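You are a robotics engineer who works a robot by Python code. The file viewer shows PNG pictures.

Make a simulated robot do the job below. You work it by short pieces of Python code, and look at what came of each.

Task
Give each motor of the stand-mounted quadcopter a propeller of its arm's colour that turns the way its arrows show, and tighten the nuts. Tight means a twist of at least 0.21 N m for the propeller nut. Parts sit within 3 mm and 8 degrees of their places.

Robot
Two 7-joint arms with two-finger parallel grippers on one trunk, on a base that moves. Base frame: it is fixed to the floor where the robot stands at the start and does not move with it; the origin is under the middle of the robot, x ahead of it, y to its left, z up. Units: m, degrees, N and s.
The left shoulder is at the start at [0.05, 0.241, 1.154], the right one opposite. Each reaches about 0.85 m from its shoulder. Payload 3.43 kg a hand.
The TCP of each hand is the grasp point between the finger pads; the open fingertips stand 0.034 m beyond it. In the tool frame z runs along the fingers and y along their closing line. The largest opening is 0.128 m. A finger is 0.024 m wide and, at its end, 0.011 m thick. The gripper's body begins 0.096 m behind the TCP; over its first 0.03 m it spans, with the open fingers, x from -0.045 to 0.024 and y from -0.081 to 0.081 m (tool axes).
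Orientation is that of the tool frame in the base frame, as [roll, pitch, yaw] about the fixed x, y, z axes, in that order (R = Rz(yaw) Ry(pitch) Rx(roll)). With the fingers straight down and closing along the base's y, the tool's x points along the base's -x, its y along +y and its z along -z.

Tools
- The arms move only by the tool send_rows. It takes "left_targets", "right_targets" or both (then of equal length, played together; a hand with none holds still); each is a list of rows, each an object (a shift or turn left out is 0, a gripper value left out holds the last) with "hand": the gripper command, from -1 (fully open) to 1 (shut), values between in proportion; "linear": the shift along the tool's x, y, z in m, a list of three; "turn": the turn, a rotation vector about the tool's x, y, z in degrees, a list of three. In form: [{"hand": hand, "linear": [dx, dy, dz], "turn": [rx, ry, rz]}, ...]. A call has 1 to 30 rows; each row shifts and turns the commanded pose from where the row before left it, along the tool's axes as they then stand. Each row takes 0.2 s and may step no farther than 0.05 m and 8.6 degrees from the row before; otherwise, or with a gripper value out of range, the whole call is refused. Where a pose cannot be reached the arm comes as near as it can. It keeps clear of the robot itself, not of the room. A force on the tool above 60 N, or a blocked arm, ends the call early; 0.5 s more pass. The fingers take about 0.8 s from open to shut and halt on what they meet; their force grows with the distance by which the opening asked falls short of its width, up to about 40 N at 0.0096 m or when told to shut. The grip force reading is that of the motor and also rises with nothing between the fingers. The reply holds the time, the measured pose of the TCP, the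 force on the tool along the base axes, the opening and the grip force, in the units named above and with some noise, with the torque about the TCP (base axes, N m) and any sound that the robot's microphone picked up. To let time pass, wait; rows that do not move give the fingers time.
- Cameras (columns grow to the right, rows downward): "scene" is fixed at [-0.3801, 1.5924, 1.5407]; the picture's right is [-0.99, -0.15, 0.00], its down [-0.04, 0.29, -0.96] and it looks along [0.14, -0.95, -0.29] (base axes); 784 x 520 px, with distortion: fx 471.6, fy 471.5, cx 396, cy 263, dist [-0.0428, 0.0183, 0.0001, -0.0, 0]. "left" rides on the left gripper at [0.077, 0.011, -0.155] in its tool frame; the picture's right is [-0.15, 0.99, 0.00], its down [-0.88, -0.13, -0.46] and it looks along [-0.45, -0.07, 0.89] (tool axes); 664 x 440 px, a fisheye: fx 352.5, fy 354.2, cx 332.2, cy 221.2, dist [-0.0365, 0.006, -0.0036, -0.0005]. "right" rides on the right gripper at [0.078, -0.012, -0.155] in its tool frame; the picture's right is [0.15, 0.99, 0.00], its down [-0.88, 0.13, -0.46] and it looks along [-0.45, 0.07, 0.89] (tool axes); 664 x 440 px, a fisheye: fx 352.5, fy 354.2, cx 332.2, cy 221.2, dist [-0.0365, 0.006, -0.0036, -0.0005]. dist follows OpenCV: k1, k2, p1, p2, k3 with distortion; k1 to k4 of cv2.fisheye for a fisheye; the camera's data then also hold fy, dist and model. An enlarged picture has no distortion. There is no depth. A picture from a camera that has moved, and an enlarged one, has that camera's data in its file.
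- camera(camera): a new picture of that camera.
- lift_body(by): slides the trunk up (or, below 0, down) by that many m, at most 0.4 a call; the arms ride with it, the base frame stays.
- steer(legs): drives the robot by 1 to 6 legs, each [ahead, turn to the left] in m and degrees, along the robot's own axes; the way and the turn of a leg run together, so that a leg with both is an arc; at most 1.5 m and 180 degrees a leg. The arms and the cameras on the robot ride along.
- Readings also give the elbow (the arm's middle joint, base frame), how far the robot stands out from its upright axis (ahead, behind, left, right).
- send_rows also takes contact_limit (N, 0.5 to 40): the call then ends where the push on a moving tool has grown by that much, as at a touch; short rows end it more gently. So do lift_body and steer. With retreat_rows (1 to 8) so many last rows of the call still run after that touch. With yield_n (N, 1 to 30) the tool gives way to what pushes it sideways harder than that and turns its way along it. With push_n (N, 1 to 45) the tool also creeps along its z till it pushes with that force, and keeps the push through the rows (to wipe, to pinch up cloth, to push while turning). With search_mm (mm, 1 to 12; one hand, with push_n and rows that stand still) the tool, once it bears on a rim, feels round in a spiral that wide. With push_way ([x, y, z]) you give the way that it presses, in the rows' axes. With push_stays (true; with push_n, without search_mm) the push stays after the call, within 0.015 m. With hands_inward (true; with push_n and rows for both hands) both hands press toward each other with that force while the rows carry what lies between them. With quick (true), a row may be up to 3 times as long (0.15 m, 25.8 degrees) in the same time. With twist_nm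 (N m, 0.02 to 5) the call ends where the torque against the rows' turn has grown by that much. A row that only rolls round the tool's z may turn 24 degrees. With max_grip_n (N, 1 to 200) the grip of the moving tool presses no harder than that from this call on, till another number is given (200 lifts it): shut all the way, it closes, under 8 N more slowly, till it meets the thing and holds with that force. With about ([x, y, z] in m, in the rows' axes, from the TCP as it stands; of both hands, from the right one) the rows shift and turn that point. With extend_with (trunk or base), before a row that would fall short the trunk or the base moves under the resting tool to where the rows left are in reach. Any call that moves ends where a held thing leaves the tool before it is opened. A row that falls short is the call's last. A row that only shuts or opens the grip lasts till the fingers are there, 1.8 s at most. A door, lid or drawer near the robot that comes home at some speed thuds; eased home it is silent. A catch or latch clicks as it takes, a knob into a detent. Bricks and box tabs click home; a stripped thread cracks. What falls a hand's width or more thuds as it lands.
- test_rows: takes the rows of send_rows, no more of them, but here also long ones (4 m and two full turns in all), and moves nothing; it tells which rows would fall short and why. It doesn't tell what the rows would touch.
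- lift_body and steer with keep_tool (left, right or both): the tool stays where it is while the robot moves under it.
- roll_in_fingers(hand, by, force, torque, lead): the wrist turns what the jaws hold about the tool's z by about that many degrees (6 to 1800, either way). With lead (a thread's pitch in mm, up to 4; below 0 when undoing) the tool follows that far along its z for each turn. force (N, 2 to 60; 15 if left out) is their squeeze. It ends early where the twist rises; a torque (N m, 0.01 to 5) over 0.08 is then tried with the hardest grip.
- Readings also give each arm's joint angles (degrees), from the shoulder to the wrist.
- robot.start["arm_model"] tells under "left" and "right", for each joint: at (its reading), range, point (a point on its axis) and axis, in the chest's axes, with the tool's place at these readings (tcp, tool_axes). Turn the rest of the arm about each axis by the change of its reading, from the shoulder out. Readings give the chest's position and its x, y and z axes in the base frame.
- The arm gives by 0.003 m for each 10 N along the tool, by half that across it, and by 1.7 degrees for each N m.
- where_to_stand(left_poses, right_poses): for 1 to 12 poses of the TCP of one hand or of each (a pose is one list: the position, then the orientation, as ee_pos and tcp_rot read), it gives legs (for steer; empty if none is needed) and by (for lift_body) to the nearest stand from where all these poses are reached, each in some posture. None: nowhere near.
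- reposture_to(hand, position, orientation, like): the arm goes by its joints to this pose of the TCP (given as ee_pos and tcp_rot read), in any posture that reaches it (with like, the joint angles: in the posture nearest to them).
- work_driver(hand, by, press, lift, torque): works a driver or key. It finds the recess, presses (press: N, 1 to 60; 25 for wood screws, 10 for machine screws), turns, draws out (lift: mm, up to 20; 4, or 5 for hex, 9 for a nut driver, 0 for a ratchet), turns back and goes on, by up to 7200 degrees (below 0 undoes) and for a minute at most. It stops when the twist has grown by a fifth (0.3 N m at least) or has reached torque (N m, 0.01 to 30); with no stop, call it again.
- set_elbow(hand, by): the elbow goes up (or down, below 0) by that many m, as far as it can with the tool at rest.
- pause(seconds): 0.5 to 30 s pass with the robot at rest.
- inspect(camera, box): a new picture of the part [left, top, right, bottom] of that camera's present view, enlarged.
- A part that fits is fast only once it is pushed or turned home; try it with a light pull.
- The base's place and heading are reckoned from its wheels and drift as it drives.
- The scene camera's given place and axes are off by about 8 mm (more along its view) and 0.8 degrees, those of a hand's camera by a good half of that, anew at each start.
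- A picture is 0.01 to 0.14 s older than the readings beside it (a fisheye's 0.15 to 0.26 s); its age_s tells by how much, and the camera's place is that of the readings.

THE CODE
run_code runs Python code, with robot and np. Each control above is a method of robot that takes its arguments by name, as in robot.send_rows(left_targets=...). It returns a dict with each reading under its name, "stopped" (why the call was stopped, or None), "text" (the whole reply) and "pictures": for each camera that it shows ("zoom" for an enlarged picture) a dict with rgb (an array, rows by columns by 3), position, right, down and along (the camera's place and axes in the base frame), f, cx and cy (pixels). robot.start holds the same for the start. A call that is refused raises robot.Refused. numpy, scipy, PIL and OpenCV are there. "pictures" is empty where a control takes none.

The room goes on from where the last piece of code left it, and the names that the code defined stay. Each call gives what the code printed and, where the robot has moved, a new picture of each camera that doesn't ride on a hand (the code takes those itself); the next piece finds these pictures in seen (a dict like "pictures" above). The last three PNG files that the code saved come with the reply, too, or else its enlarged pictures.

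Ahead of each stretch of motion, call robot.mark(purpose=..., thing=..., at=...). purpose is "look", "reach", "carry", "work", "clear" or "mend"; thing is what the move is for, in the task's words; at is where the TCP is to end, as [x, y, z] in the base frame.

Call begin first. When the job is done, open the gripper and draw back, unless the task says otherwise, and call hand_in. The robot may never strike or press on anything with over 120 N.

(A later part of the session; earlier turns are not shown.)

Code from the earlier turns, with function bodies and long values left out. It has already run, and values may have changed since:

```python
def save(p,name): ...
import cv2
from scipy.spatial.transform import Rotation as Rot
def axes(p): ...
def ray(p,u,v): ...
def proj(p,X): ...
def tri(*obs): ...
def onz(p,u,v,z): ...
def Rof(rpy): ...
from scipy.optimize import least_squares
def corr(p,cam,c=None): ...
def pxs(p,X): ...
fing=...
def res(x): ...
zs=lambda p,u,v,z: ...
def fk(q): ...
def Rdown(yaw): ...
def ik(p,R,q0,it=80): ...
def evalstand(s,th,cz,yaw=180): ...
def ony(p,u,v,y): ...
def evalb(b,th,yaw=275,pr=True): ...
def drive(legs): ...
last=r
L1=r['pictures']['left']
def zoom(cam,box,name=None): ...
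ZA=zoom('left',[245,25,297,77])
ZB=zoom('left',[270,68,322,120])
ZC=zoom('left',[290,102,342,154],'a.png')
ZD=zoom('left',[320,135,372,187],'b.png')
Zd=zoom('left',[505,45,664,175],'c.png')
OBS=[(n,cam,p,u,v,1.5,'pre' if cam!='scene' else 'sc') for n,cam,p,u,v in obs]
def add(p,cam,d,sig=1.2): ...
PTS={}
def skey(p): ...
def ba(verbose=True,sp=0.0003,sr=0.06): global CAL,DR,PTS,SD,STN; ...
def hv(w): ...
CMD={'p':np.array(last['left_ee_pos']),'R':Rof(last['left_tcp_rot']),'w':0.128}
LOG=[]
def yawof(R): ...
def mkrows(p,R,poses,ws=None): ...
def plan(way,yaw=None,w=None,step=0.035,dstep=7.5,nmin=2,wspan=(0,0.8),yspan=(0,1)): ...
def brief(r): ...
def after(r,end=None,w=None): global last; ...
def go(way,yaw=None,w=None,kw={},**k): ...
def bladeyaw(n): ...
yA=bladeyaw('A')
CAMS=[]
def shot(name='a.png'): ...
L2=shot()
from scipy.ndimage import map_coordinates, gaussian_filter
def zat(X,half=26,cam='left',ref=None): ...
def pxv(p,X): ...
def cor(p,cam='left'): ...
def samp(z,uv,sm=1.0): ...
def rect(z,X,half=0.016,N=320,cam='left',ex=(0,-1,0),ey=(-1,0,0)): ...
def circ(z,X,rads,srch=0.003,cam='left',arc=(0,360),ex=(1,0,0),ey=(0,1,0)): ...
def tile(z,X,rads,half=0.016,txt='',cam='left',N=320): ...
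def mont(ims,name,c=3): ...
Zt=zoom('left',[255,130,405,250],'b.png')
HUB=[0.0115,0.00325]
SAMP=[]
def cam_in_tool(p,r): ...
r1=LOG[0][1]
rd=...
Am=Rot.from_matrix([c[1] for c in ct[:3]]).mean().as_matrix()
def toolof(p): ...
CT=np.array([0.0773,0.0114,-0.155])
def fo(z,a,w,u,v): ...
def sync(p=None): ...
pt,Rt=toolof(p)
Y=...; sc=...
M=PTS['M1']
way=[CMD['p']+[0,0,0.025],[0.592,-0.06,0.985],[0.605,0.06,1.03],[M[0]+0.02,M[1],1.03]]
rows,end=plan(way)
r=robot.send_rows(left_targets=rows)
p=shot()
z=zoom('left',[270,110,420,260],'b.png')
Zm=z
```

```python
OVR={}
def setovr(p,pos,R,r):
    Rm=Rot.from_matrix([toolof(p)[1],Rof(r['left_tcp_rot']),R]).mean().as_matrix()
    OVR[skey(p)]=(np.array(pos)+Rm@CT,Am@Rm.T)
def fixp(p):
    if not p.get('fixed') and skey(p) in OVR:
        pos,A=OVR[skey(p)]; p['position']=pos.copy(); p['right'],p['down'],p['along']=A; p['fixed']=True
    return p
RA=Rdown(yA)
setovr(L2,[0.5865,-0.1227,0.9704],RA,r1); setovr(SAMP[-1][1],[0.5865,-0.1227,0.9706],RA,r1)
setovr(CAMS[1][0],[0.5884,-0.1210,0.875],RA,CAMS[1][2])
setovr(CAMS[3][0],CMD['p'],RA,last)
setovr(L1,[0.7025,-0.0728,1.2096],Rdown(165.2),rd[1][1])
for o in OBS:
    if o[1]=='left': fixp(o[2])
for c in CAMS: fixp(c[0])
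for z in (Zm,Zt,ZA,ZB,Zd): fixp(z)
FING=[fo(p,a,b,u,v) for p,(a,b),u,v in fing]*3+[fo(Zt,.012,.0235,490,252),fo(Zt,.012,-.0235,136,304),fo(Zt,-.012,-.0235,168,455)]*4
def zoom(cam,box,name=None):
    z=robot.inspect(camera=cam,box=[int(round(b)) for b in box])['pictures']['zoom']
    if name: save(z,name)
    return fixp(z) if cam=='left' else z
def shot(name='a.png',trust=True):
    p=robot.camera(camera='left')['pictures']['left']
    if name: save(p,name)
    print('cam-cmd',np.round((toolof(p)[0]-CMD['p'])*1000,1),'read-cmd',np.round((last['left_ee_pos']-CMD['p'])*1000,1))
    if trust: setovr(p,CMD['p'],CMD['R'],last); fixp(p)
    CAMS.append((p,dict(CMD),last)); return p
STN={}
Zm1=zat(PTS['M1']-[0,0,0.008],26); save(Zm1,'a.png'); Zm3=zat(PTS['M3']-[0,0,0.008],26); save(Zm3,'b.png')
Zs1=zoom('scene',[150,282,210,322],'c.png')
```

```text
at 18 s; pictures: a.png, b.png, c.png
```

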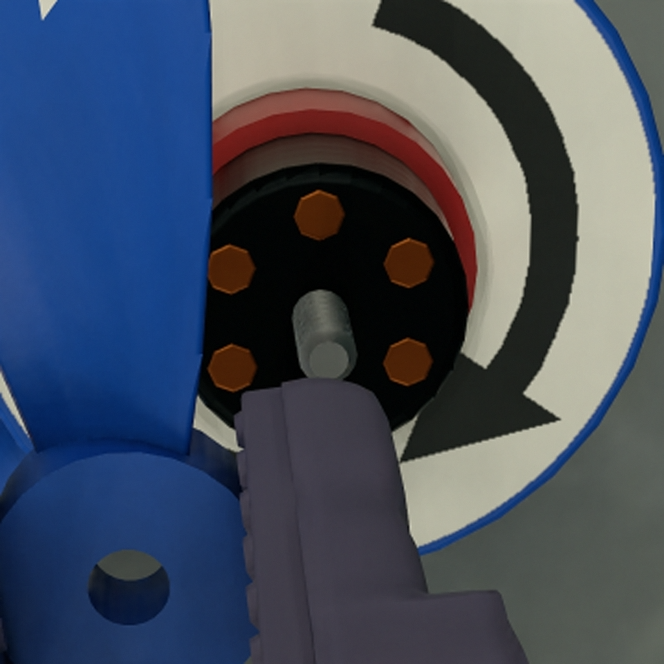

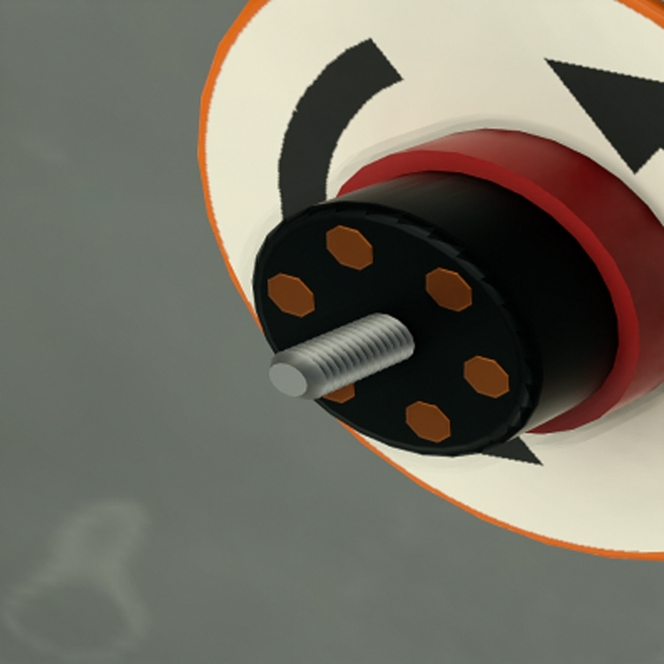

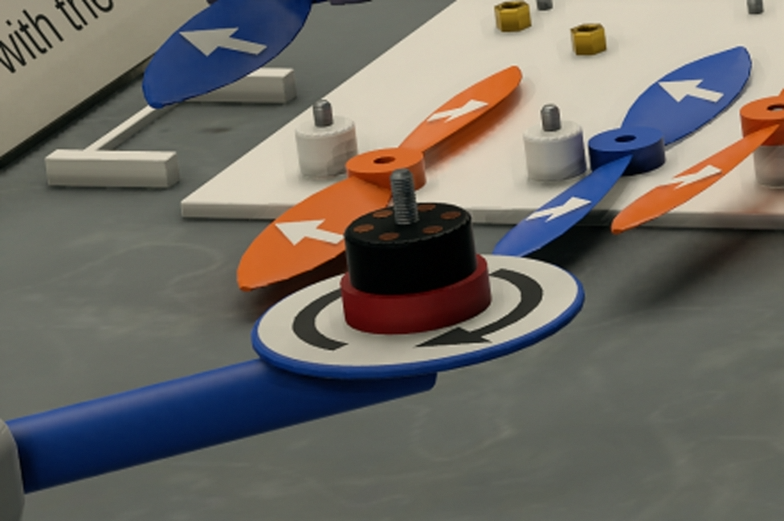

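```python
add(Zm1,'left',dict(M1=(328,360)),1.5); add(Zm3,'left',dict(M3=(287,381)),1.5); add(Zs1,'scene',dict(M1=(401,172),D=(385,160),C=(625,138),pegC=(550,106),pegD=(322,102)),2.5)
ba(['A','B','C','D','M1','M2','M3','M4','nut1','nut2','nut3','nut4','corner2'],sp=0.0005,sr=0.08)
def below(z,X,u,v):
    s=least_squares(lambda h: pxv(cor(z),X-[0,0,h[0]])-[u,v],[0.015]); return s.x[0],s.fun
print('shaft len',below(Zm3,PTS['M3'],388.7,335),below(Zm1,PTS['M1'],320,315.5))
def intool(z,rads,X0=(0,0,0.0253),zs=np.arange(-0.003,0.0031,0.001),srch=0.003,arc=(0,360)):
    pt,Rt=toolof(z); out=[]
    for dz in zs:
        X=np.array(X0,float); cam=CT; X=cam+(X-cam)*(X[2]+dz-cam[2])/(X[2]-cam[2])
        Y,uv,sc=circ(z,pt+Rt@X,rads,srch=srch,ex=Rt[:,0],ey=Rt[:,1],arc=arc); out.append((sc,Rt.T@(Y-pt)))
    return out
for o in intool(Zm,HUB): print(o)
q=cor(Zm1);pt,Rt=toolof(Zm1);print('shaft by this picture',onz(q,328,360,PTS['M1'][2]),'tool',pt)
```

```text
cost 46.6 n 117 left [0.2612 0.1361 0.0784] [ 2.8803 -2.1057  0.6404] sd [0.1128 0.1207 0.1106] [0.5301 0.4904 0.775 ] drift [-0.0012  0.0037  0.0105]
  outlier Ctip scene (199, 377) [2.8778 2.5112]
A [ 0.5883 -0.1207  0.8496] [0.5 0.5 1.2]
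B [ 0.6624 -0.1119  0.8498] [0.5 0.5 1.2]
C [ 0.7193 -0.1156  0.8338] [0.6 0.5 1.2]
D [ 0.7844 -0.0843  0.8341] [0.7 0.6 1.2]
M1 [0.5968 0.1868 0.9446] [0.6 0.7 1.2]
M2 [0.5667 0.4339 0.9446] [1.5 1.4 1.4]
M3 [0.8446 0.216  0.9446] [1.1 0.9 1.3]
M4 [0.8149 0.4631 0.9441] [1.4 1.6 1.3]
corner2 [ 0.5558 -0.095   0.8238] [0.6 0.6 1.3]
nut1 [ 0.6218 -0.2748  0.8329] [0.8 0.7 1.5]
nut2 [ 0.6853 -0.2421  0.8323] [0.8 0.6 1.8]
nut3 [ 0.7907 -0.2148  0.8332] [0.9 0.7 1.4]
nut4 [ 0.8292 -0.2323  0.833 ] [1.  0.8 1.5]
shaft len (np.float64(0.01489938525229632), array([0.5492, 1.2606])) (np.float64(0.01455186187700726), array([-0.1672,  0.0307]))
(np.float64(0.21455945577264765), array([0.0018, 0.0003, 0.0223]))
(np.float64(0.22658932313168909), array([0.0013, 0.0002, 0.0233]))
(np.float64(0.24047657418575075), array([0.0008, 0.0002, 0.0243]))
(np.float64(0.2548935708061314), array([0.0004, 0.0001, 0.0253]))
(np.float64(0.2647372165257131), array([-0.    ,  0.    ,  0.0263]))
(np.float64(0.2703422244526641), array([-0.0005, -0.0001,  0.0273]))
(np.float64(0.27020919637084145), array([-0.0009, -0.0001,  0.0283]))
shaft by this picture [0.5968 0.1868 0.9446] tool [0.6163 0.1871 1.03  ]
at 18 s; pictures: none, as the robot has not moved
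```

```python
hub=np.array([0.0002,0.0001,0.0258]); M=PTS['M1'].copy()
def over(M,off,z): 
    d=CMD['R']@np.array([off[0],off[1],0]); return np.array([M[0]-d[0],M[1]-d[1],z])
r=go([over(M,hub,0.998)+[0.002,0,0],over(M,hub,0.9845)],step=0.02)
p=shot(); z=zoom('left',[260,110,400,250],'b.png')
# disc and bell radii from the previous view
for zz,rs in ((0.9297,np.arange(0.014,0.0165,0.0005)),):
    for R_ in rs: 
        Y,uv,sc=circ(Zm3,np.r_[PTS['M3'][:2],zz],[R_]); print(R_,Y,sc)
best=[]
for zz in np.arange(0.904,0.912,0.001):
    for R_ in np.arange(0.034,0.040,0.001):
        Y,uv,sc=circ(Zm,np.r_[M[:2],zz],[R_],srch=0.001,arc=(130,300)); best.append((round(sc,3),zz,R_,(Y[:2]-M[:2])*1000))
for b in sorted(best,key=lambda b:-b[0])[:6]: print(b)
```

```text
t 18.7 pos [0.5985, 0.189, 0.9845] rot [179.9, -0.1, -76.9] F [-0.5, -0.2, 0.0] T [0.03, 0.01, 0.0] open 0.0199 grip 31.4 stopped None
cam-cmd [ 0.3  2.2 -0.3] read-cmd [1.7 2.  0. ]
0.014 [0.845  0.2144 0.9297] 0.22055640208521265
0.0145 [0.8435 0.2168 0.9297] 0.24153780579581935
0.015000000000000001 [0.8442 0.2151 0.9297] 0.29323758457096777
0.015500000000000002 [0.8439 0.2156 0.9297] 0.32487732843525097
0.016 [0.8432 0.2154 0.9297] 0.33476190323340216
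0.0165 [0.8428 0.2159 0.9297] 0.24571497228014402
(np.float64(0.275), np.float64(0.908), np.float64(0.03900000000000001), array([-0.25, -1.  ]))
(np.float64(0.27), np.float64(0.907), np.float64(0.03900000000000001), array([-0.45, -0.85]))
(np.float64(0.259), np.float64(0.906), np.float64(0.03900000000000001), array([-0.7, -0.6]))
(np.float64(0.248), np.float64(0.905), np.float64(0.03900000000000001), array([-1.  , -0.35]))
(np.float64(0.248), np.float64(0.909), np.float64(0.03900000000000001), array([ 0., -1.]))
(np.float64(0.23), np.float64(0.904), np.float64(0.03900000000000001), array([-1.  , -0.35]))
at 19 s; pictures: scene, a.png, b.png
```

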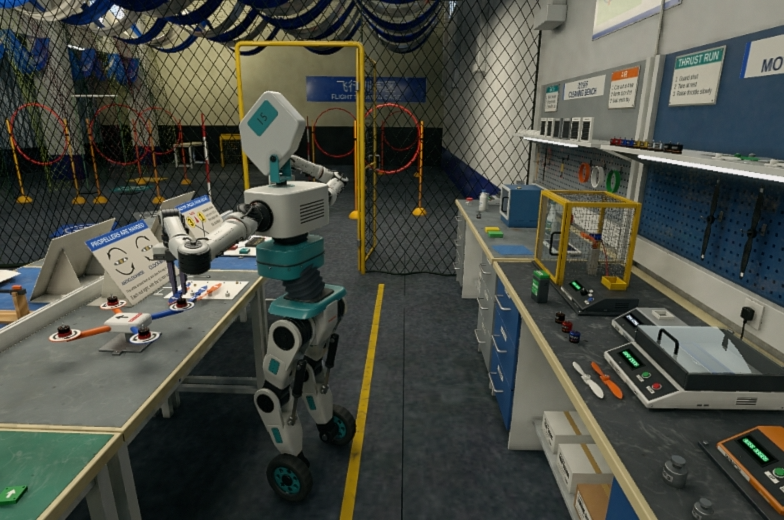

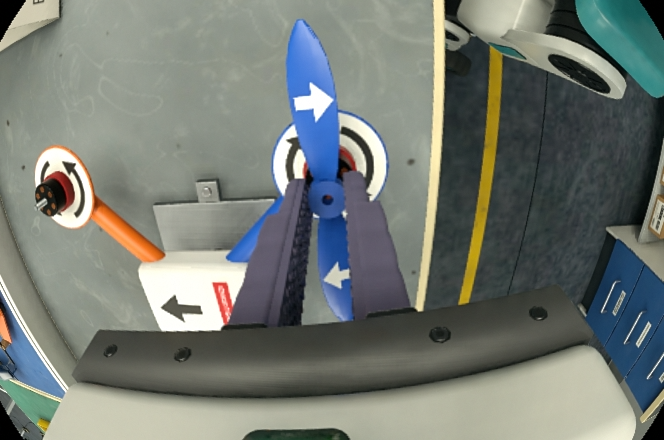

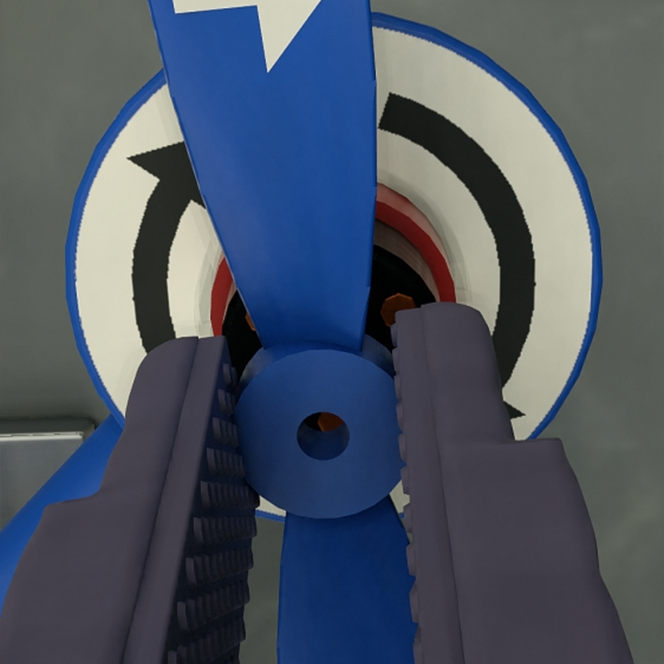

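```python
Zal=z
print('dot',onz(cor(Zm1),409,263,0.9299),onz(cor(z),398.5,310.5,0.9299))
print('arrow tail',tri((cor(Zm),409,46),(cor(z),390,93)),'tip',tri((cor(Zm1),559,419),(cor(z),526,415)))
def edgefit(z,X,R_,arcs,srch=0.004):
    # white disc's outer edge: strongest fall of the darkest channel going outward
    q=cor(z); rr=np.arange(R_-srch,R_+srch,0.00005); a=np.radians(np.concatenate([np.arange(x,y,2) for x,y in arcs]))
    D=np.stack([np.cos(a),np.sin(a),0*a],-1); G=np.asarray(X)+D[:,None,:]*rr[None,:,None]; uv=pxv(q,G)
    v=samp(z,uv,0.7).min(-1); g=-np.gradient(gaussian_filter(v,(0,2)),axis=1); k=g.argmax(1)
    ins=v[np.arange(len(a)),np.maximum(k-14,0)]
    ok=(uv.min((1,2))>0)&(uv.max((1,2))<663)&(ins>0.75*np.percentile(v,90))
    E=G[np.arange(len(a)),k][ok][:,:2]
    s=least_squares(lambda c:(np.linalg.norm(E-c[:2],axis=1)-c[2])*1e4,[X[0],X[1],R_],loss='cauchy')
    s2=least_squares(lambda c:(np.linalg.norm(E-c,axis=1)-R_)*1e4,[X[0],X[1]],loss='cauchy')
    return s.x,s2.x,int((np.abs(s.fun)<2).sum())
Zm3w=zat(PTS['M3']-[0,0,0.03],50)
for zz in (0.905,0.906,0.907):
    print(zz,edgefit(z,np.r_[M[:2],zz],0.0385,[(0,360)]),edgefit(Zm,np.r_[M[:2],zz],0.0385,[(0,360)]),edgefit(Zm3w,np.r_[PTS['M3'][:2],zz],0.0385,[(0,360)]))
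print(intool(z,HUB,zs=[0]))
```

```text
dot [0.5881 0.1804 0.9299] [0.5874 0.1801 0.9299]
arrow tail (array([0.5898, 0.1587, 0.8914]), array([0.0002, 0.0002])) tip (array([0.5624, 0.209 , 0.894 ]), array([0.0003, 0.0003]))
0.905 (array([0.596 , 0.1864, 0.0396]), array([0.5972, 0.1862]), 102) (array([0.5969, 0.1867, 0.0398]), array([0.5954, 0.1867]), 77) (array([0.8419, 0.2151, 0.0397]), array([0.8413, 0.2139]), 149)
0.906 (array([0.5961, 0.1861, 0.0394]), array([0.597, 0.186]), 103) (array([0.597 , 0.1864, 0.0397]), array([0.5957, 0.1864]), 77) (array([0.841 , 0.2147, 0.0395]), array([0.8406, 0.2158]), 115)
0.907 (array([0.5961, 0.1857, 0.0392]), array([0.5963, 0.1848]), 104) (array([0.5971, 0.1861, 0.0396]), array([0.5959, 0.1861]), 76) (array([0.8399, 0.2143, 0.0394]), array([0.8406, 0.2136]), 101)
[(np.float64(0.2989128731311631), array([ 0.0002, -0.0001,  0.0253]))]
at 19 s; pictures: 081_zoom.png
```

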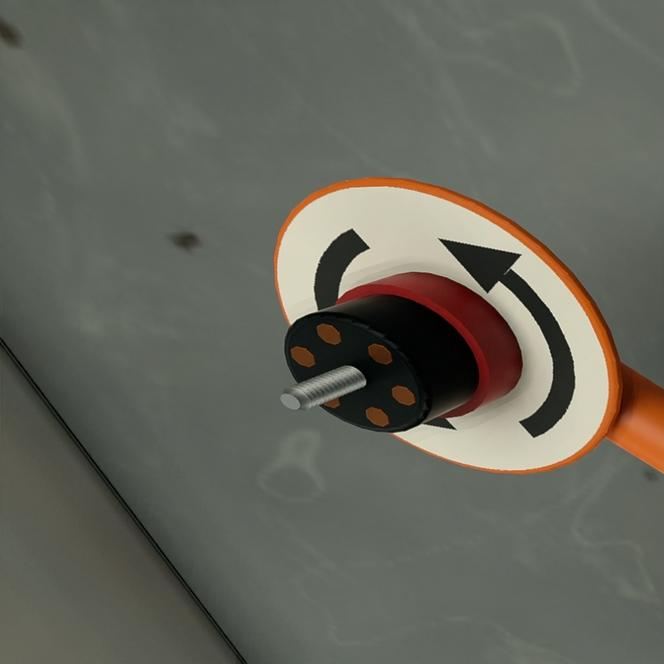

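```python
add(Zm3w,'left',dict(M3=(290,401)),1.2)
M=np.array([0.5960,0.1866,0.9446]); hub=np.array([0.0001,0,0.0258])
r=go([over(M,hub,0.982),over(M,hub,0.962)],step=0.005,kw=dict(contact_limit=6))
print(r['text'].split('\n')[-3:])
p=shot(trust=False); z=zoom('left',[280,150,380,250],'b.png')
zoom('scene',[150,282,210,322],'c.png');
```

```text
t 20.6 pos [0.5968, 0.1877, 0.9655] rot [179.9, -0.1, -76.9] F [0.3, 0.5, 0.3] T [0.02, 0.0, -0.01] open 0.0199 grip 31.1 stopped stopped in row 6 (left hand): the force on the tool changed by as much as was asked; the commanded pose now lies on the row's line, as far along as the tool got
['chest position: [0.2652, -0.1265, 1.202]', 'chest axes: [[0.9668, -0.2557, 0.0001], [0.2557, 0.9668, 0.0], [-0.0001, 0.0, 1.0]]', "stopped in row 6 (left hand): the force on the tool changed by as much as was asked; the commanded pose now lies on the row's line, as far along as the tool got"]
cam-cmd [ 0.2  1.5 -0.4] read-cmd [0. 0. 0.]
at 21 s; pictures: scene, a.png, b.png, c.png
```

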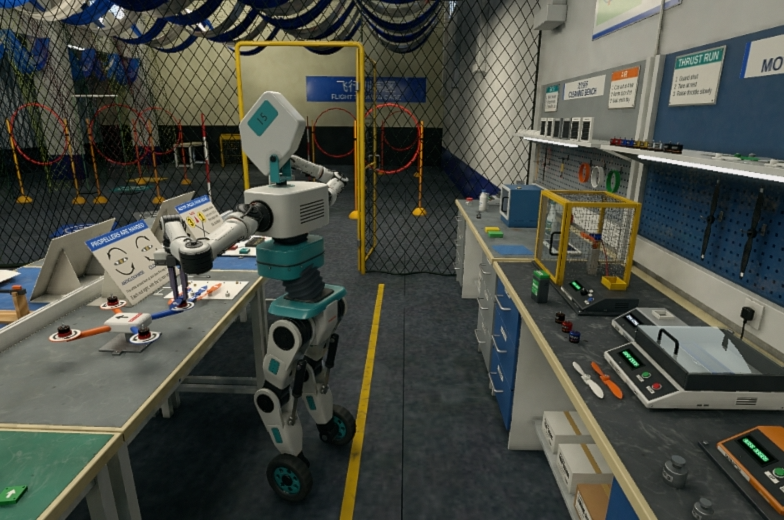

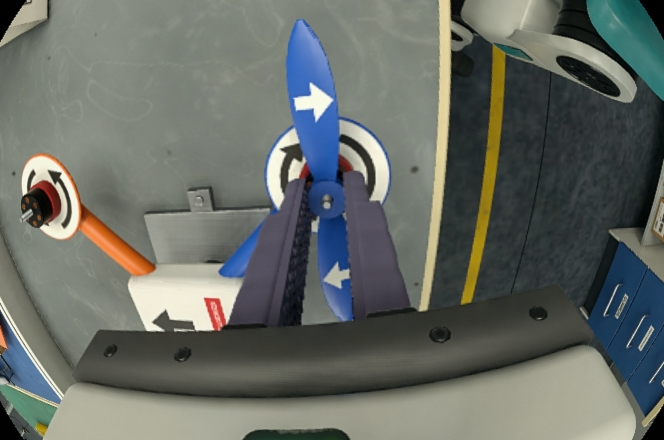

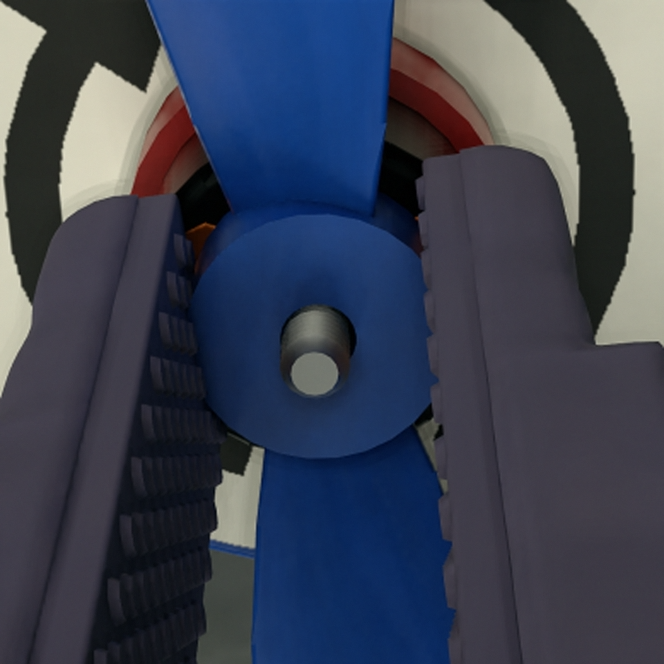

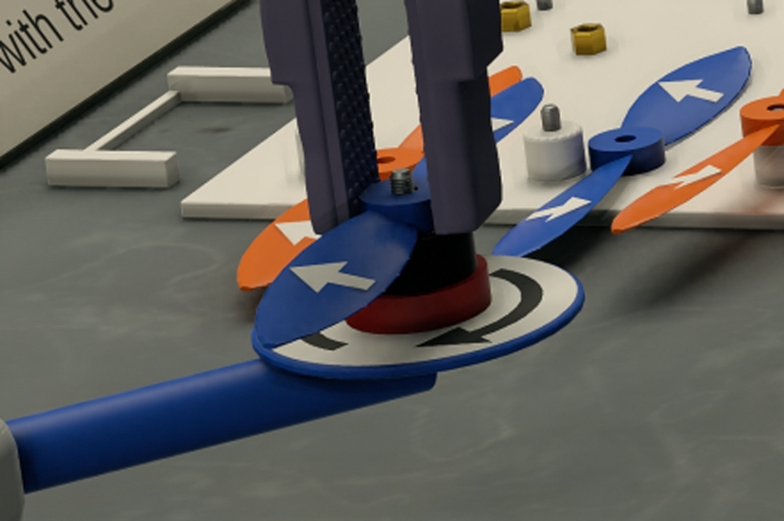

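```python
CMD['p']=np.r_[over(M,hub,0)[:2],0.9654]; CMD['R']=RA
MOT={'M1':M.copy()}
def after(r,end=None,w=None,start=None):
    global last; last=r
    if w is not None: CMD['w']=w
    if end is not None and not r['stopped']: CMD['p'],CMD['R']=np.array(end[0]),end[1]
    elif end is not None and 'as much as was asked' in r['stopped']: CMD['p'],CMD['R']=np.r_[end[0][:2],r['left_ee_pos'][2]],end[1]
    else: CMD['p'],CMD['R']=np.array(r['left_ee_pos']),Rof(r['left_tcp_rot'])
    LOG.append((dict(CMD),r)); brief(r)
def release(w,up=0.035,thing=''):
    e=CMD['p']+[0,0,up]
    robot.mark(purpose='clear',thing=thing,at=[float(x) for x in e])
    rows=[{'hand':hv(w)}]+[{'linear':(CMD['R'].T@np.array([0,0,up*f])).tolist()} for f in (0.35,0.65)]
    r=robot.send_rows(left_targets=rows); after(r,(e,CMD['R']),w); return r
release(0.038,thing='blue clockwise propeller')
B=PTS['B']; yB=bladeyaw('B')
robot.mark(purpose='reach',thing='orange anticlockwise propeller',at=[float(B[0]),float(B[1]),0.8755])
r=go([[0.61,0.12,1.01],[0.655,-0.07,0.96],[B[0],B[1],0.905],[B[0],B[1],0.8755]],yaw=yB,yspan=(0,0.8))
p=shot(); z=zoom('left',[280,150,380,250],'b.png')
print(intool(z,HUB,zs=[-0.001,0,0.001,0.002]))
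zoom('scene',[140,275,230,335],'c.png');
```

```text
t 22.1 pos [0.5945, 0.1883, 1.0018] rot [-180.0, 0.0, -76.8] F [-0.3, -0.2, 0.3] T [0.01, 0.03, -0.03] open 0.0385 grip 0.1 stopped None
t 25.4 pos [0.664, -0.1115, 0.8745] rot [179.5, 0.0, -88.7] F [-0.6, 0.0, 0.0] T [-0.02, -0.04, 0.0] open 0.0385 grip 0.1 stopped None
cam-cmd [ 1.9  0.3 -3.3] read-cmd [ 1.6  0.4 -1. ]
[(np.float64(0.3413934061943632), array([-0.    ,  0.0017,  0.0243])), (np.float64(0.3629629175272131), array([-0.0005,  0.0016,  0.0253])), (np.float64(0.3739111181333372), array([-0.0009,  0.0015,  0.0263])), (np.float64(0.3731671454302885), array([-0.0014,  0.0015,  0.0273]))]
at 25 s; pictures: scene, a.png, b.png, c.png
```

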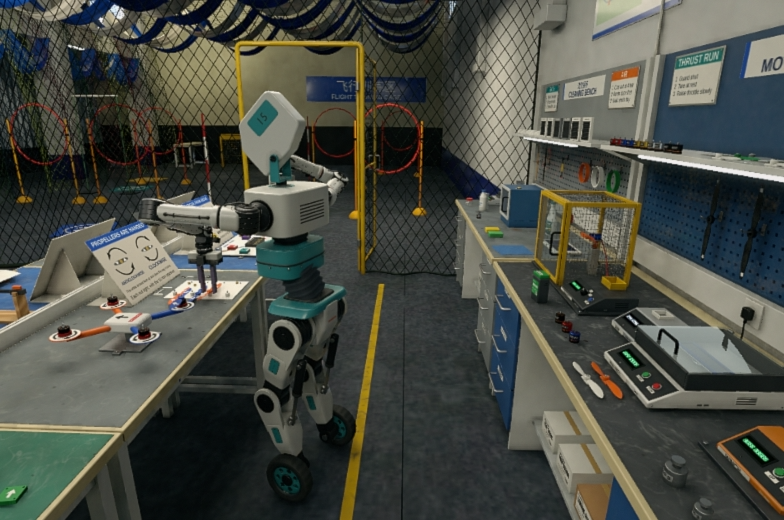

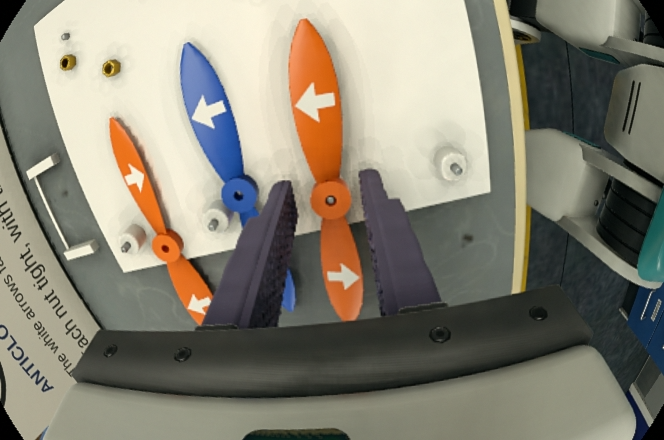

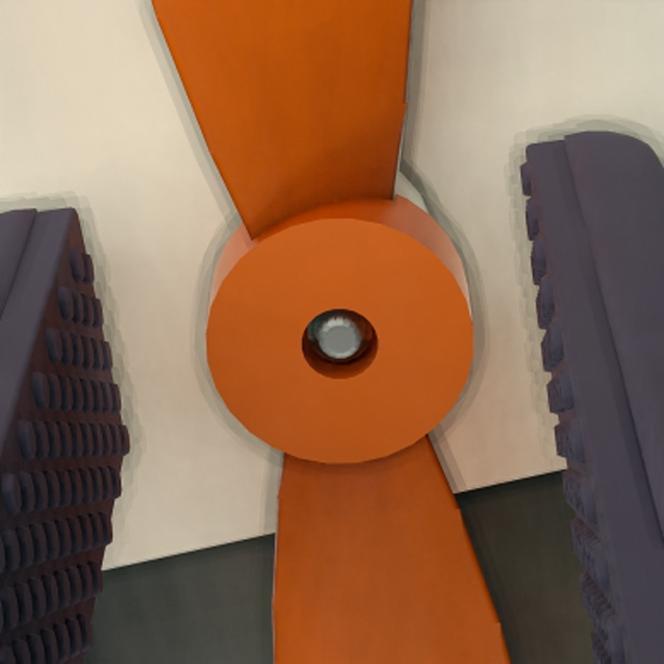

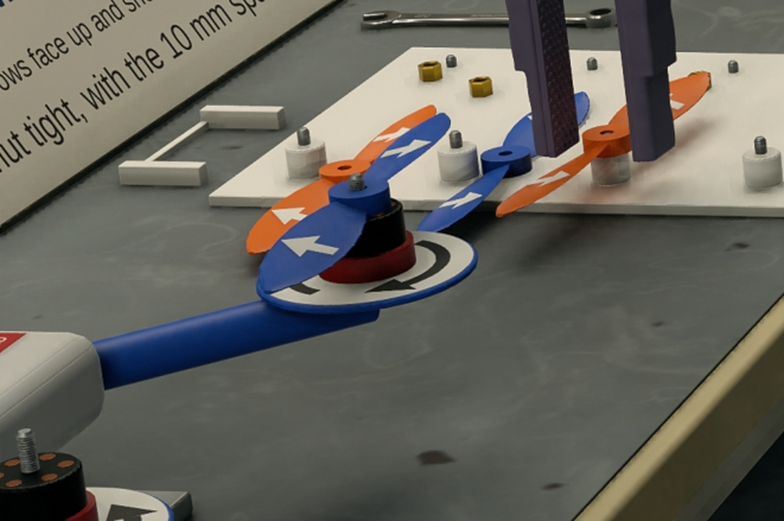

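```python
def survey(items,srch=0.004):
    for n in items:
        u,v=proj(cor(CAMS[-1][0]),PTS[n])
        if not(15<u<650 and 15<v<330): print(n,'out of view'); continue
        z=zat(PTS[n],30); Y,uv,sc=circ(z,PTS[n],HUB if len(n)==1 else [0.0032],srch=srch); print(n,(Y-PTS[n])*1000,round(sc,2))
        if sc>0.25: add(z,'left',{n:uv},1.5 if len(n)==1 else 3)
survey(['B','C','D','nut3','nut4'])
Zcd=zoom('left',[110,160,270,280],'c.png')
def grip(off,force=35):
    off=np.array(off,float)
    rows=[{'linear':off.tolist(),'hand':hv(CMD['w'])},{'hand':1.0}] if np.linalg.norm(off)>0.0006 else [{'hand':1.0}]
    if len(rows)==1: off=off*0
    else: rows=[{'linear':off.tolist(),'hand':1.0},{'hand':1.0}]
    r=robot.send_rows(left_targets=rows,max_grip_n=force); after(r,(CMD['p']+CMD['R']@off,CMD['R']),0.0); return r
grip([-0.0003,0.0014,0])
p=shot(None); z=zoom('left',[280,150,380,250]); print(intool(z,HUB,zs=[0,0.001]))
M=PTS['M3'].copy(); hub=np.array([0,0,0.0258])
robot.mark(purpose='carry',thing='orange anticlockwise propeller',at=[float(M[0]),float(M[1]),0.9654])
r=go([CMD['p']+[0,0,0.025],[0.69,-0.06,0.975],[0.80,0.14,1.015],over(M,hub,1.0),over(M,hub,0.9855)])
p=shot(); z=zoom('left',[260,100,400,250],'b.png')
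def disc(z,M,zd=0.9035): return edgefit(z,np.r_[M[:2],zd],0.040,[(0,360)])
print(M,disc(z,M),intool(z,HUB,zs=[0,0.001]))
print('check M1',disc(Zal,MOT['M1']))
```

```text
B [-1.7  0.6  0. ] 0.37
C [-1.6  0.5  0. ] 0.36
D [-1.2   0.45  0.  ] 0.36
nut3 [-1.35  0.    0.  ] 0.26
nut4 [-1.55 -0.3   0.  ] 0.43
t 26.5 pos [0.6627, -0.1098, 0.8749] rot [-180.0, 0.0, -88.8] F [1.5, 0.1, -0.6] T [0.01, -0.01, -0.01] open 0.0204 grip 25.4 stopped None
cam-cmd [-0.   1.3 -2.1] read-cmd [ 1.7  1.9 -0.6]
[(np.float64(0.3408056918760651), array([ 0.0007, -0.0005,  0.0253])), (np.float64(0.348668961883363), array([ 0.0002, -0.0006,  0.0263]))]
t 30.4 pos [0.8446, 0.2166, 0.9861] rot [-180.0, 0.0, -88.8] F [-0.2, 0.3, -0.5] T [0.01, -0.01, 0.0] open 0.0202 grip 31.9 stopped None
cam-cmd [-0.2  2.7 -0.7] read-cmd [0.  0.6 0.6]
[0.8446 0.216  0.9446] (array([0.8447, 0.2174, 0.0401]), array([0.8447, 0.2173]), 104) [(np.float64(0.3043676895456259), array([ 0.0007, -0.0002,  0.0253])), (np.float64(0.3109668504088376), array([ 0.0002, -0.0003,  0.0263]))]
check M1 (array([0.596 , 0.1869, 0.0398]), array([0.5959, 0.1871]), 102)
at 30 s; pictures: scene, c.png, a.png, b.png
```

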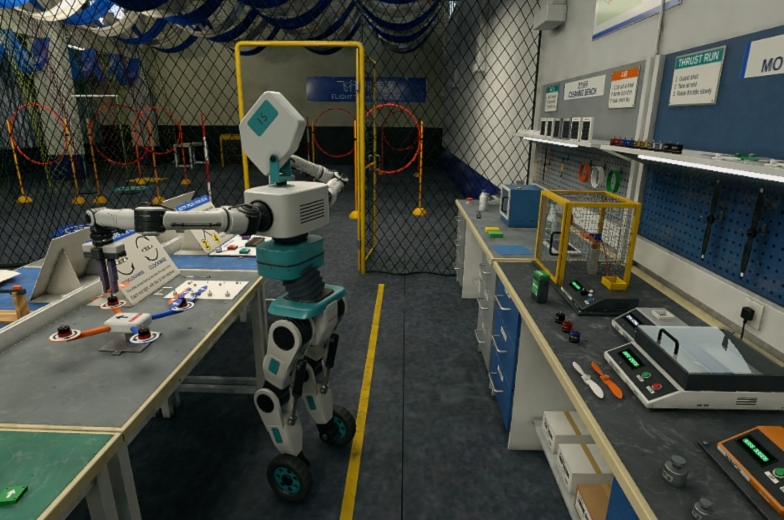

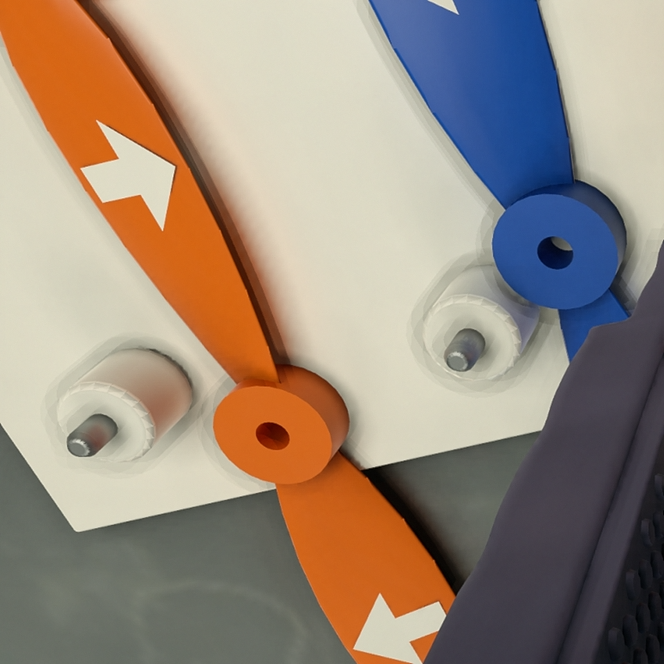

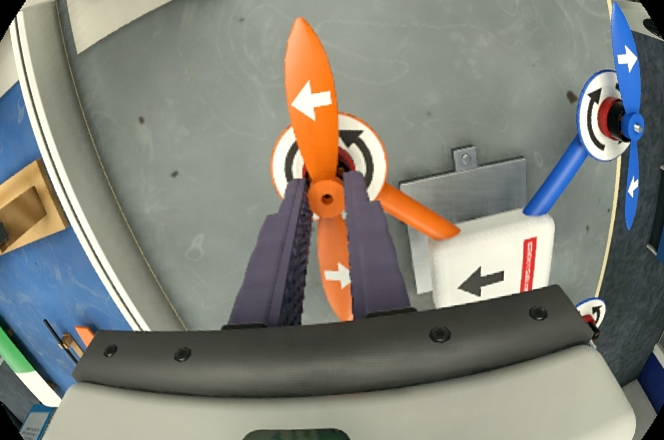

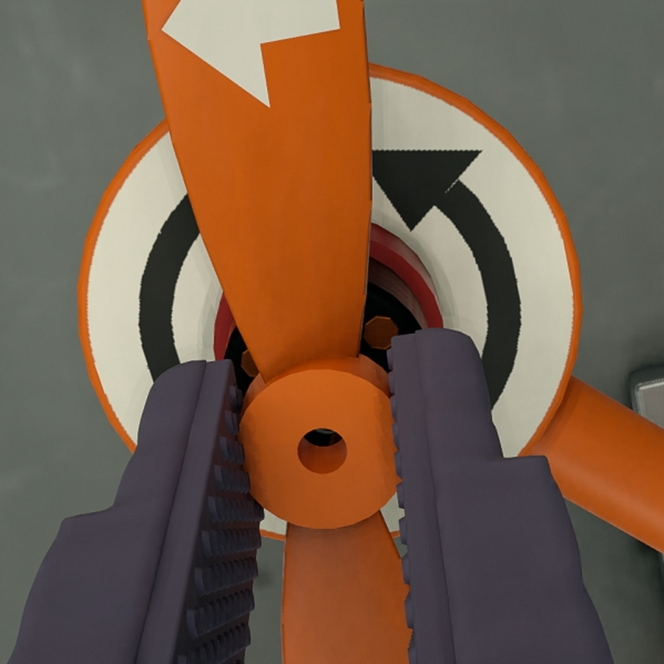

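```python
M=np.array([0.8448,0.2171,0.9446]); hub=np.array([0.0004,-0.0002,0.0258]); MOT['M3']=M.copy()
r=go([over(M,hub,0.9825),over(M,hub,0.962)],step=0.005,kw=dict(contact_limit=6))
p=shot(); z=zoom('left',[260,100,400,250],'b.png'); print(disc(z,M))
```

```text
t 32.4 pos [0.8453, 0.2193, 0.9651] rot [-180.0, 0.0, -88.8] F [-0.3, 0.1, 1.2] T [-0.03, 0.01, -0.03] open 0.0202 grip 31.3 stopped stopped in row 6 (left hand): the force on the tool changed by as much as was asked; the commanded pose now lies on the row's line, as far along as the tool got
cam-cmd [-0.9  1.  -0. ] read-cmd [0.7 1.8 0. ]
(array([0.845 , 0.2172, 0.0401]), array([0.845 , 0.2171]), 95)
at 32 s; pictures: scene, a.png, b.png
```

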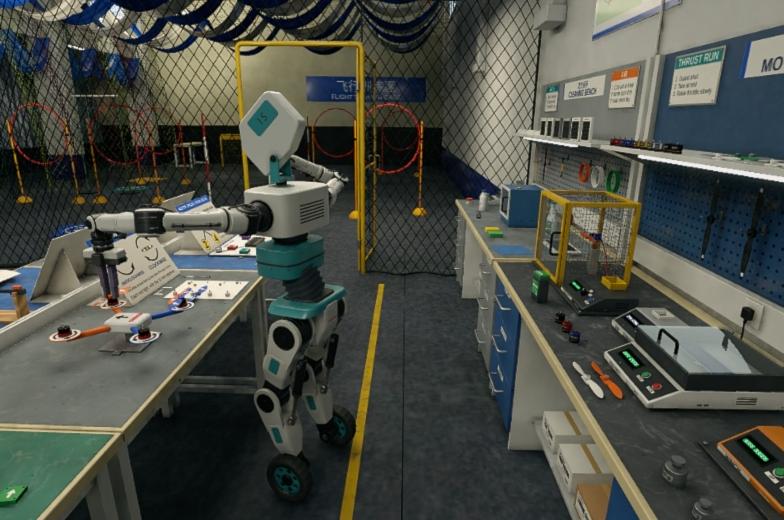

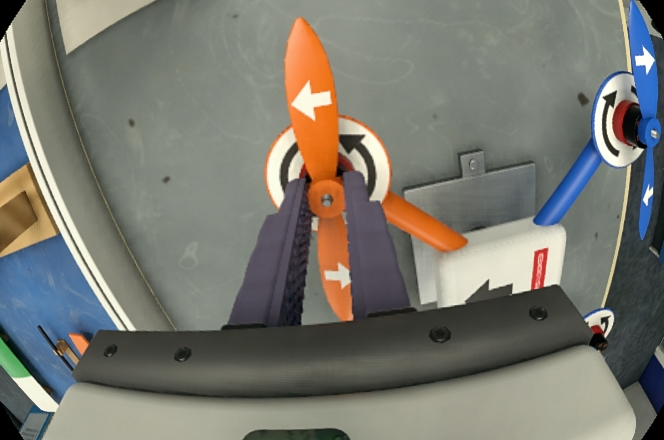

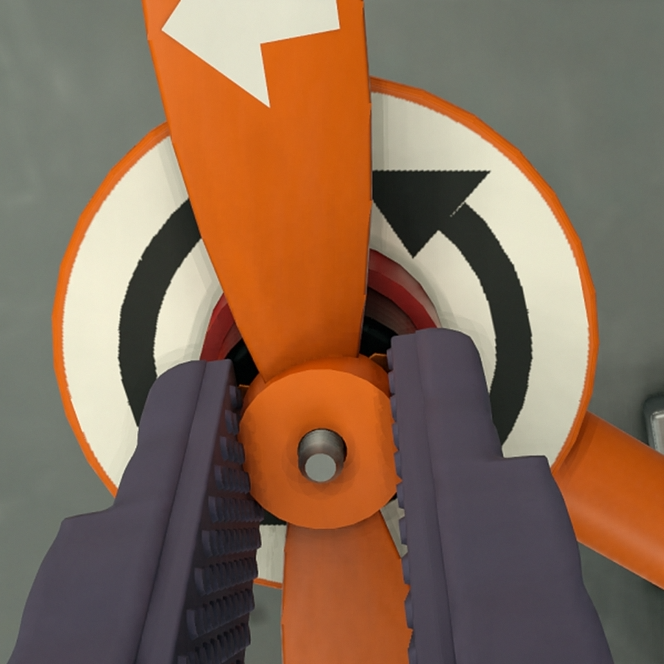

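```python
add(Zcd,'left',dict(pegC=(458,358),pegD=(79,447)),1.5)
add(z,'left',dict(M3=(320,467)),1.5)
ba(['C','D','pegC','pegD','M1','M2','M3','M4','nut1','nut2','nut3','nut4','corner2'],sp=0.0007,sr=0.08)
fixp(ZC);fixp(ZD)
def foot(im,c,half,N,tcp,yaw,w,col):
    R=Rdown(yaw);k=(N-1)/2/half
    for s in (1,-1):
        P=[tcp+R@[a,s*b,0] for a,b in ((.012,w/2),(.012,w/2+.011),(-.012,w/2+.011),(-.012,w/2))]
        pts=np.array([[(N-1)/2-(p[1]-c[1])*k,(N-1)/2-(p[0]-c[0])*k] for p in P])
        cv2.polylines(im,[(pts*16).astype(np.int32)],True,col,1,cv2.LINE_AA,4)
ims=[];GR={}
for n,z_,dy,off in (('C',ZC,-12,0.0082),('D',ZD,10,-0.0045)):
    c=PTS[n]; N=500;half=0.045; im=np.ascontiguousarray(rect(z_,c-[0,0,0.004],half,N)); yaw=bladeyaw(n)+dy
    tcp=c+Rdown(yaw)@[off,0,0]; GR[n]=(tcp,yaw,off)
    foot(im,c,half,N,tcp,yaw,0.036,(0,255,0)); foot(im,c,half,N,tcp,yaw,0.022,(255,0,255))
    k=(N-1)/2/half; g=PTS['peg'+n]; cv2.circle(im,(int((N-1)/2-(g[1]-c[1])*k),int((N-1)/2-(g[0]-c[0])*k)),int(0.009*k),(255,0,0),1)
    print(n,yaw,tcp,'peg in tool',Rdown(yaw).T@(g-tcp)); ims.append(im)
mont(ims,'a.png',2)
ims=[]
for z_ in (Zcd,ZC):
  for R_ in (0.008,0.0085,0.009): print(R_,circ(z_,np.r_[PTS['pegC'][:2],0.8398],[R_],srch=0.002))
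zoom('scene',[85,280,145,320],'b.png');
```

```text
cost 50.8 n 126 left [0.274  0.1551 0.1283] [ 2.9921 -2.1564  0.6443] sd [0.113  0.1151 0.0992] [0.5109 0.4865 0.7755] drift [-0.0009  0.0035  0.0108]
  outlier Ctip scene (199, 377) [2.9158 2.4882]
C [ 0.719  -0.1156  0.8341] [0.6 0.5 1.2]
D [ 0.7842 -0.0842  0.8342] [0.6 0.6 1.2]
M1 [0.5964 0.187  0.9445] [0.6 0.7 1.1]
M2 [0.5664 0.4341 0.9442] [1.4 1.4 1.4]
M3 [0.8446 0.2166 0.944 ] [0.7 0.8 1.2]
M4 [0.8145 0.4635 0.9439] [1.2 1.5 1.3]
corner2 [ 0.5555 -0.095   0.8241] [0.6 0.6 1.3]
nut1 [ 0.6215 -0.2748  0.8332] [0.7 0.7 1.4]
nut2 [ 0.6851 -0.2421  0.8325] [0.8 0.6 1.7]
nut3 [ 0.7905 -0.2147  0.8334] [0.9 0.6 1.4]
nut4 [ 0.829  -0.2323  0.8332] [1.  0.7 1.4]
pegC [ 0.7365 -0.1032  0.8479] [0.6 0.6 1.2]
pegD [ 0.8109 -0.0942  0.8482] [0.7 0.6 1.2]
C 266.41475521263686 [ 0.7185 -0.1237  0.8341] peg in tool [-0.0216 -0.0167 -0.0139]
D 288.145414129538 [ 0.7828 -0.0799  0.8342] peg in tool [ 0.0224 -0.0223 -0.014 ]
0.008 (array([ 0.736 , -0.1028,  0.8398]), array([474.3585, 339.1788]), np.float64(0.11022673717131488))
0.0085 (array([ 0.736 , -0.1035,  0.8398]), array([473.4759, 335.5569]), np.float64(0.1184409056670662))
0.009 (array([ 0.7365, -0.1035,  0.8398]), array([470.9071, 336.1001]), np.float64(0.11408204236806821))
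0.008 (array([ 0.7359, -0.1033,  0.8398]), array([378.0909, 385.7201]), np.float64(0.10058431520389745))
0.0085 (array([ 0.7368, -0.1033,  0.8398]), array([379.7195, 389.4443]), np.float64(0.1353866108068874))
0.009 (array([ 0.7368, -0.1029,  0.8398]), array([381.672 , 388.6086]), np.float64(0.10919592174777167))
at 32 s; pictures: a.png, b.png
```

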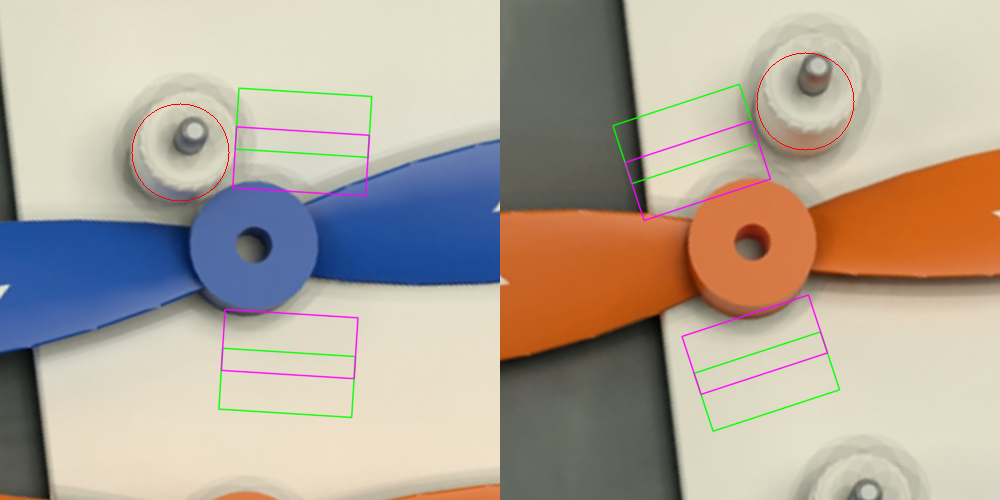

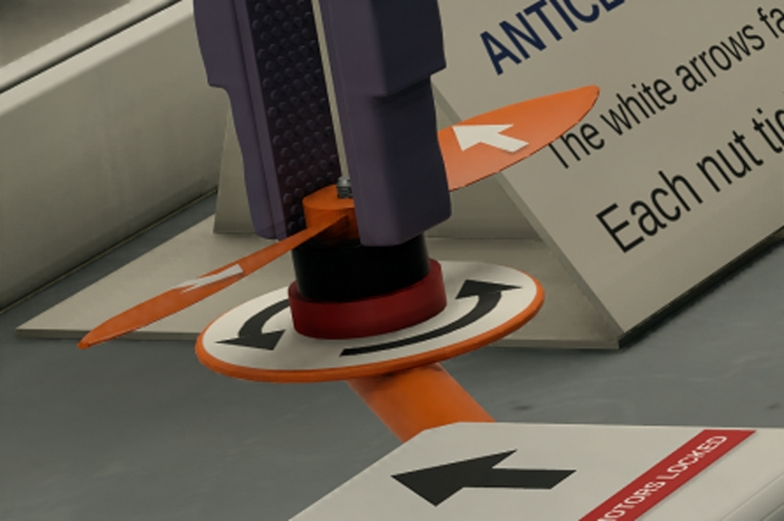

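```python
release(0.036,thing='orange anticlockwise propeller')
tcp,yC,off=GR['C']
robot.mark(purpose='reach',thing='blue anticlockwise propeller',at=[float(tcp[0]),float(tcp[1]),0.8598])
r=go([[0.815,0.15,1.01],[0.73,-0.07,0.955],[tcp[0],tcp[1],0.905],[tcp[0],tcp[1],0.88]],yaw=yC,yspan=(0,0.8))
p=shot(); z=zoom('left',[255,140,395,280],'b.png')
pt,Rt=toolof(z)
Y,uv,sc=circ(z,PTS['C'],HUB); print('hub in tool',Rt.T@(Y-pt),sc,(Y-PTS['C'])*1000); Cn=Y
zoom('scene',[85,280,145,320],'c.png');
```

```text
t 33.9 pos [0.8435, 0.2189, 0.9992] rot [-179.9, 0.0, -88.8] F [0.1, 0.5, 0.7] T [-0.04, 0.02, 0.0] open 0.0359 grip 0.1 stopped None
t 37.4 pos [0.7175, -0.1231, 0.8786] rot [179.8, 0.0, -93.3] F [-0.1, -0.2, -0.1] T [0.02, 0.02, -0.02] open 0.0359 grip 0.0 stopped None
cam-cmd [-0.1  1.6 -2.2] read-cmd [-1.   0.6 -1.4]
hub in tool [-0.0067 -0.0005  0.0459] 0.22377670650365764 [ 0.25 -1.5   0.  ]
at 37 s; pictures: scene, a.png, b.png, c.png
```

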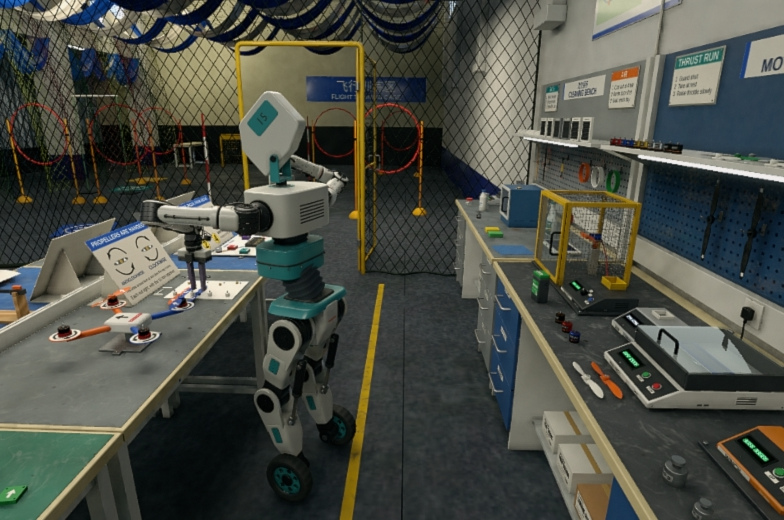

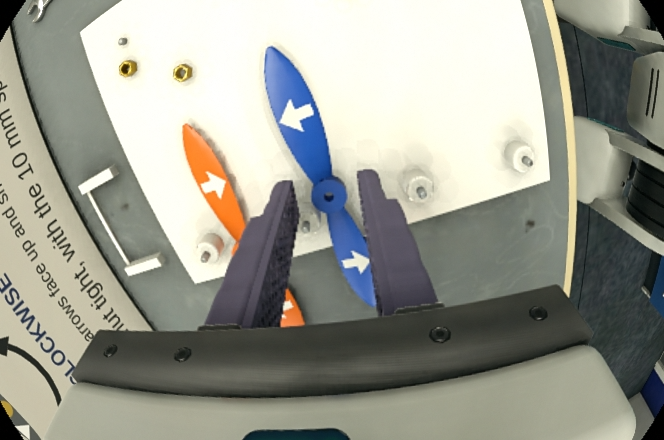

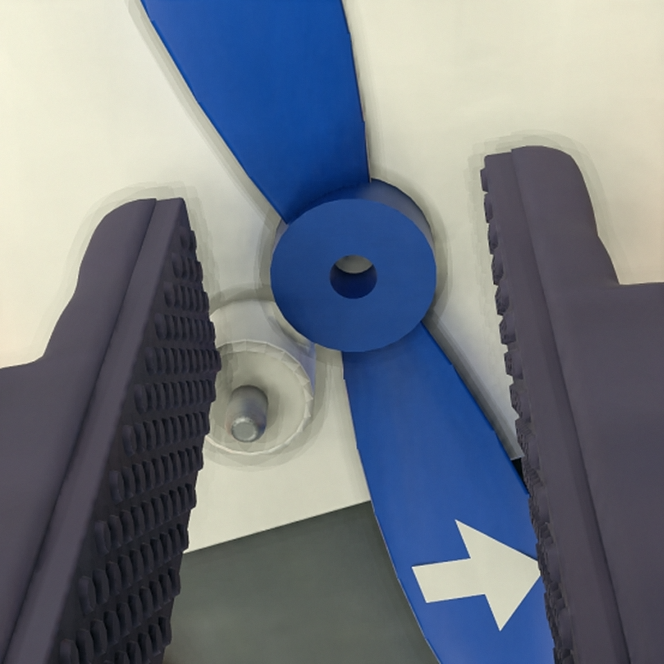

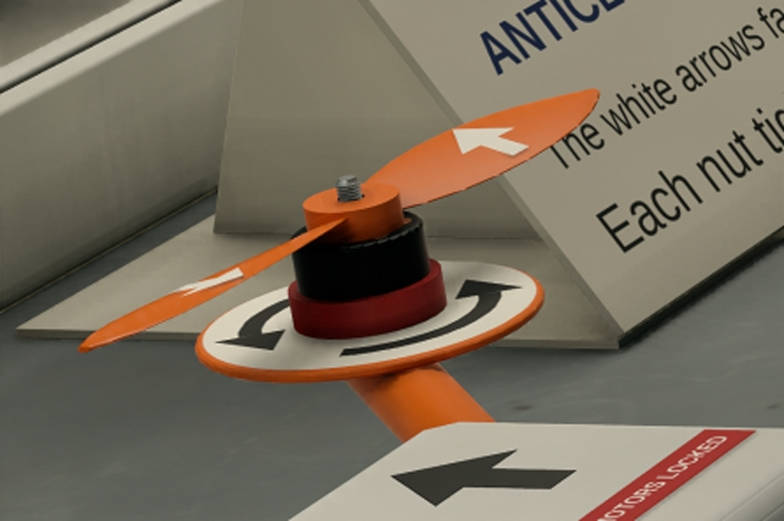

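```python
g=onz(cor(z),245,430,0.8479+0.001); gt=Rt.T@(g-pt); print('peg in tool',gt)
add(z,'left',dict(C=uv,pegC=(245,430)),2); survey(['nut3','nut4'])
dx=gt[0]+0.0215; print('shift',dx)
e=CMD['p']+CMD['R']@[dx,-0.0003,0]
r=go([e-[0,0,0.003],np.r_[e[:2],0.862]],step=0.005,kw=dict(contact_limit=4))
p=shot(); z=zoom('left',[255,140,395,280],'b.png'); print(intool(z,HUB,X0=(-0.008,0,0.027),zs=[0,0.001,0.002]))
zoom('scene',[170,270,230,310],'c.png');
```

```text
peg in tool [-0.0199 -0.0167  0.0311]
nut3 [-1.45  0.25  0.  ] 0.29
nut4 [-2.05  0.55  0.  ] 0.35
shift 0.0015646687984488782
t 38.7 pos [0.7187, -0.1235, 0.8628] rot [179.9, 0.0, -93.4] F [-0.4, -0.1, 0.0] T [0.01, -0.02, 0.0] open 0.0359 grip 0.2 stopped None
cam-cmd [ 1.5  3.2 -0.6] read-cmd [0.  1.8 0.8]
[(np.float64(0.2257414913298546), array([-0.0078,  0.0007,  0.027 ])), (np.float64(0.2442884978030917), array([-0.0083,  0.0005,  0.028 ])), (np.float64(0.2656778028668839), array([-0.0087,  0.0004,  0.029 ]))]
at 39 s; pictures: scene, a.png, b.png, c.png
```

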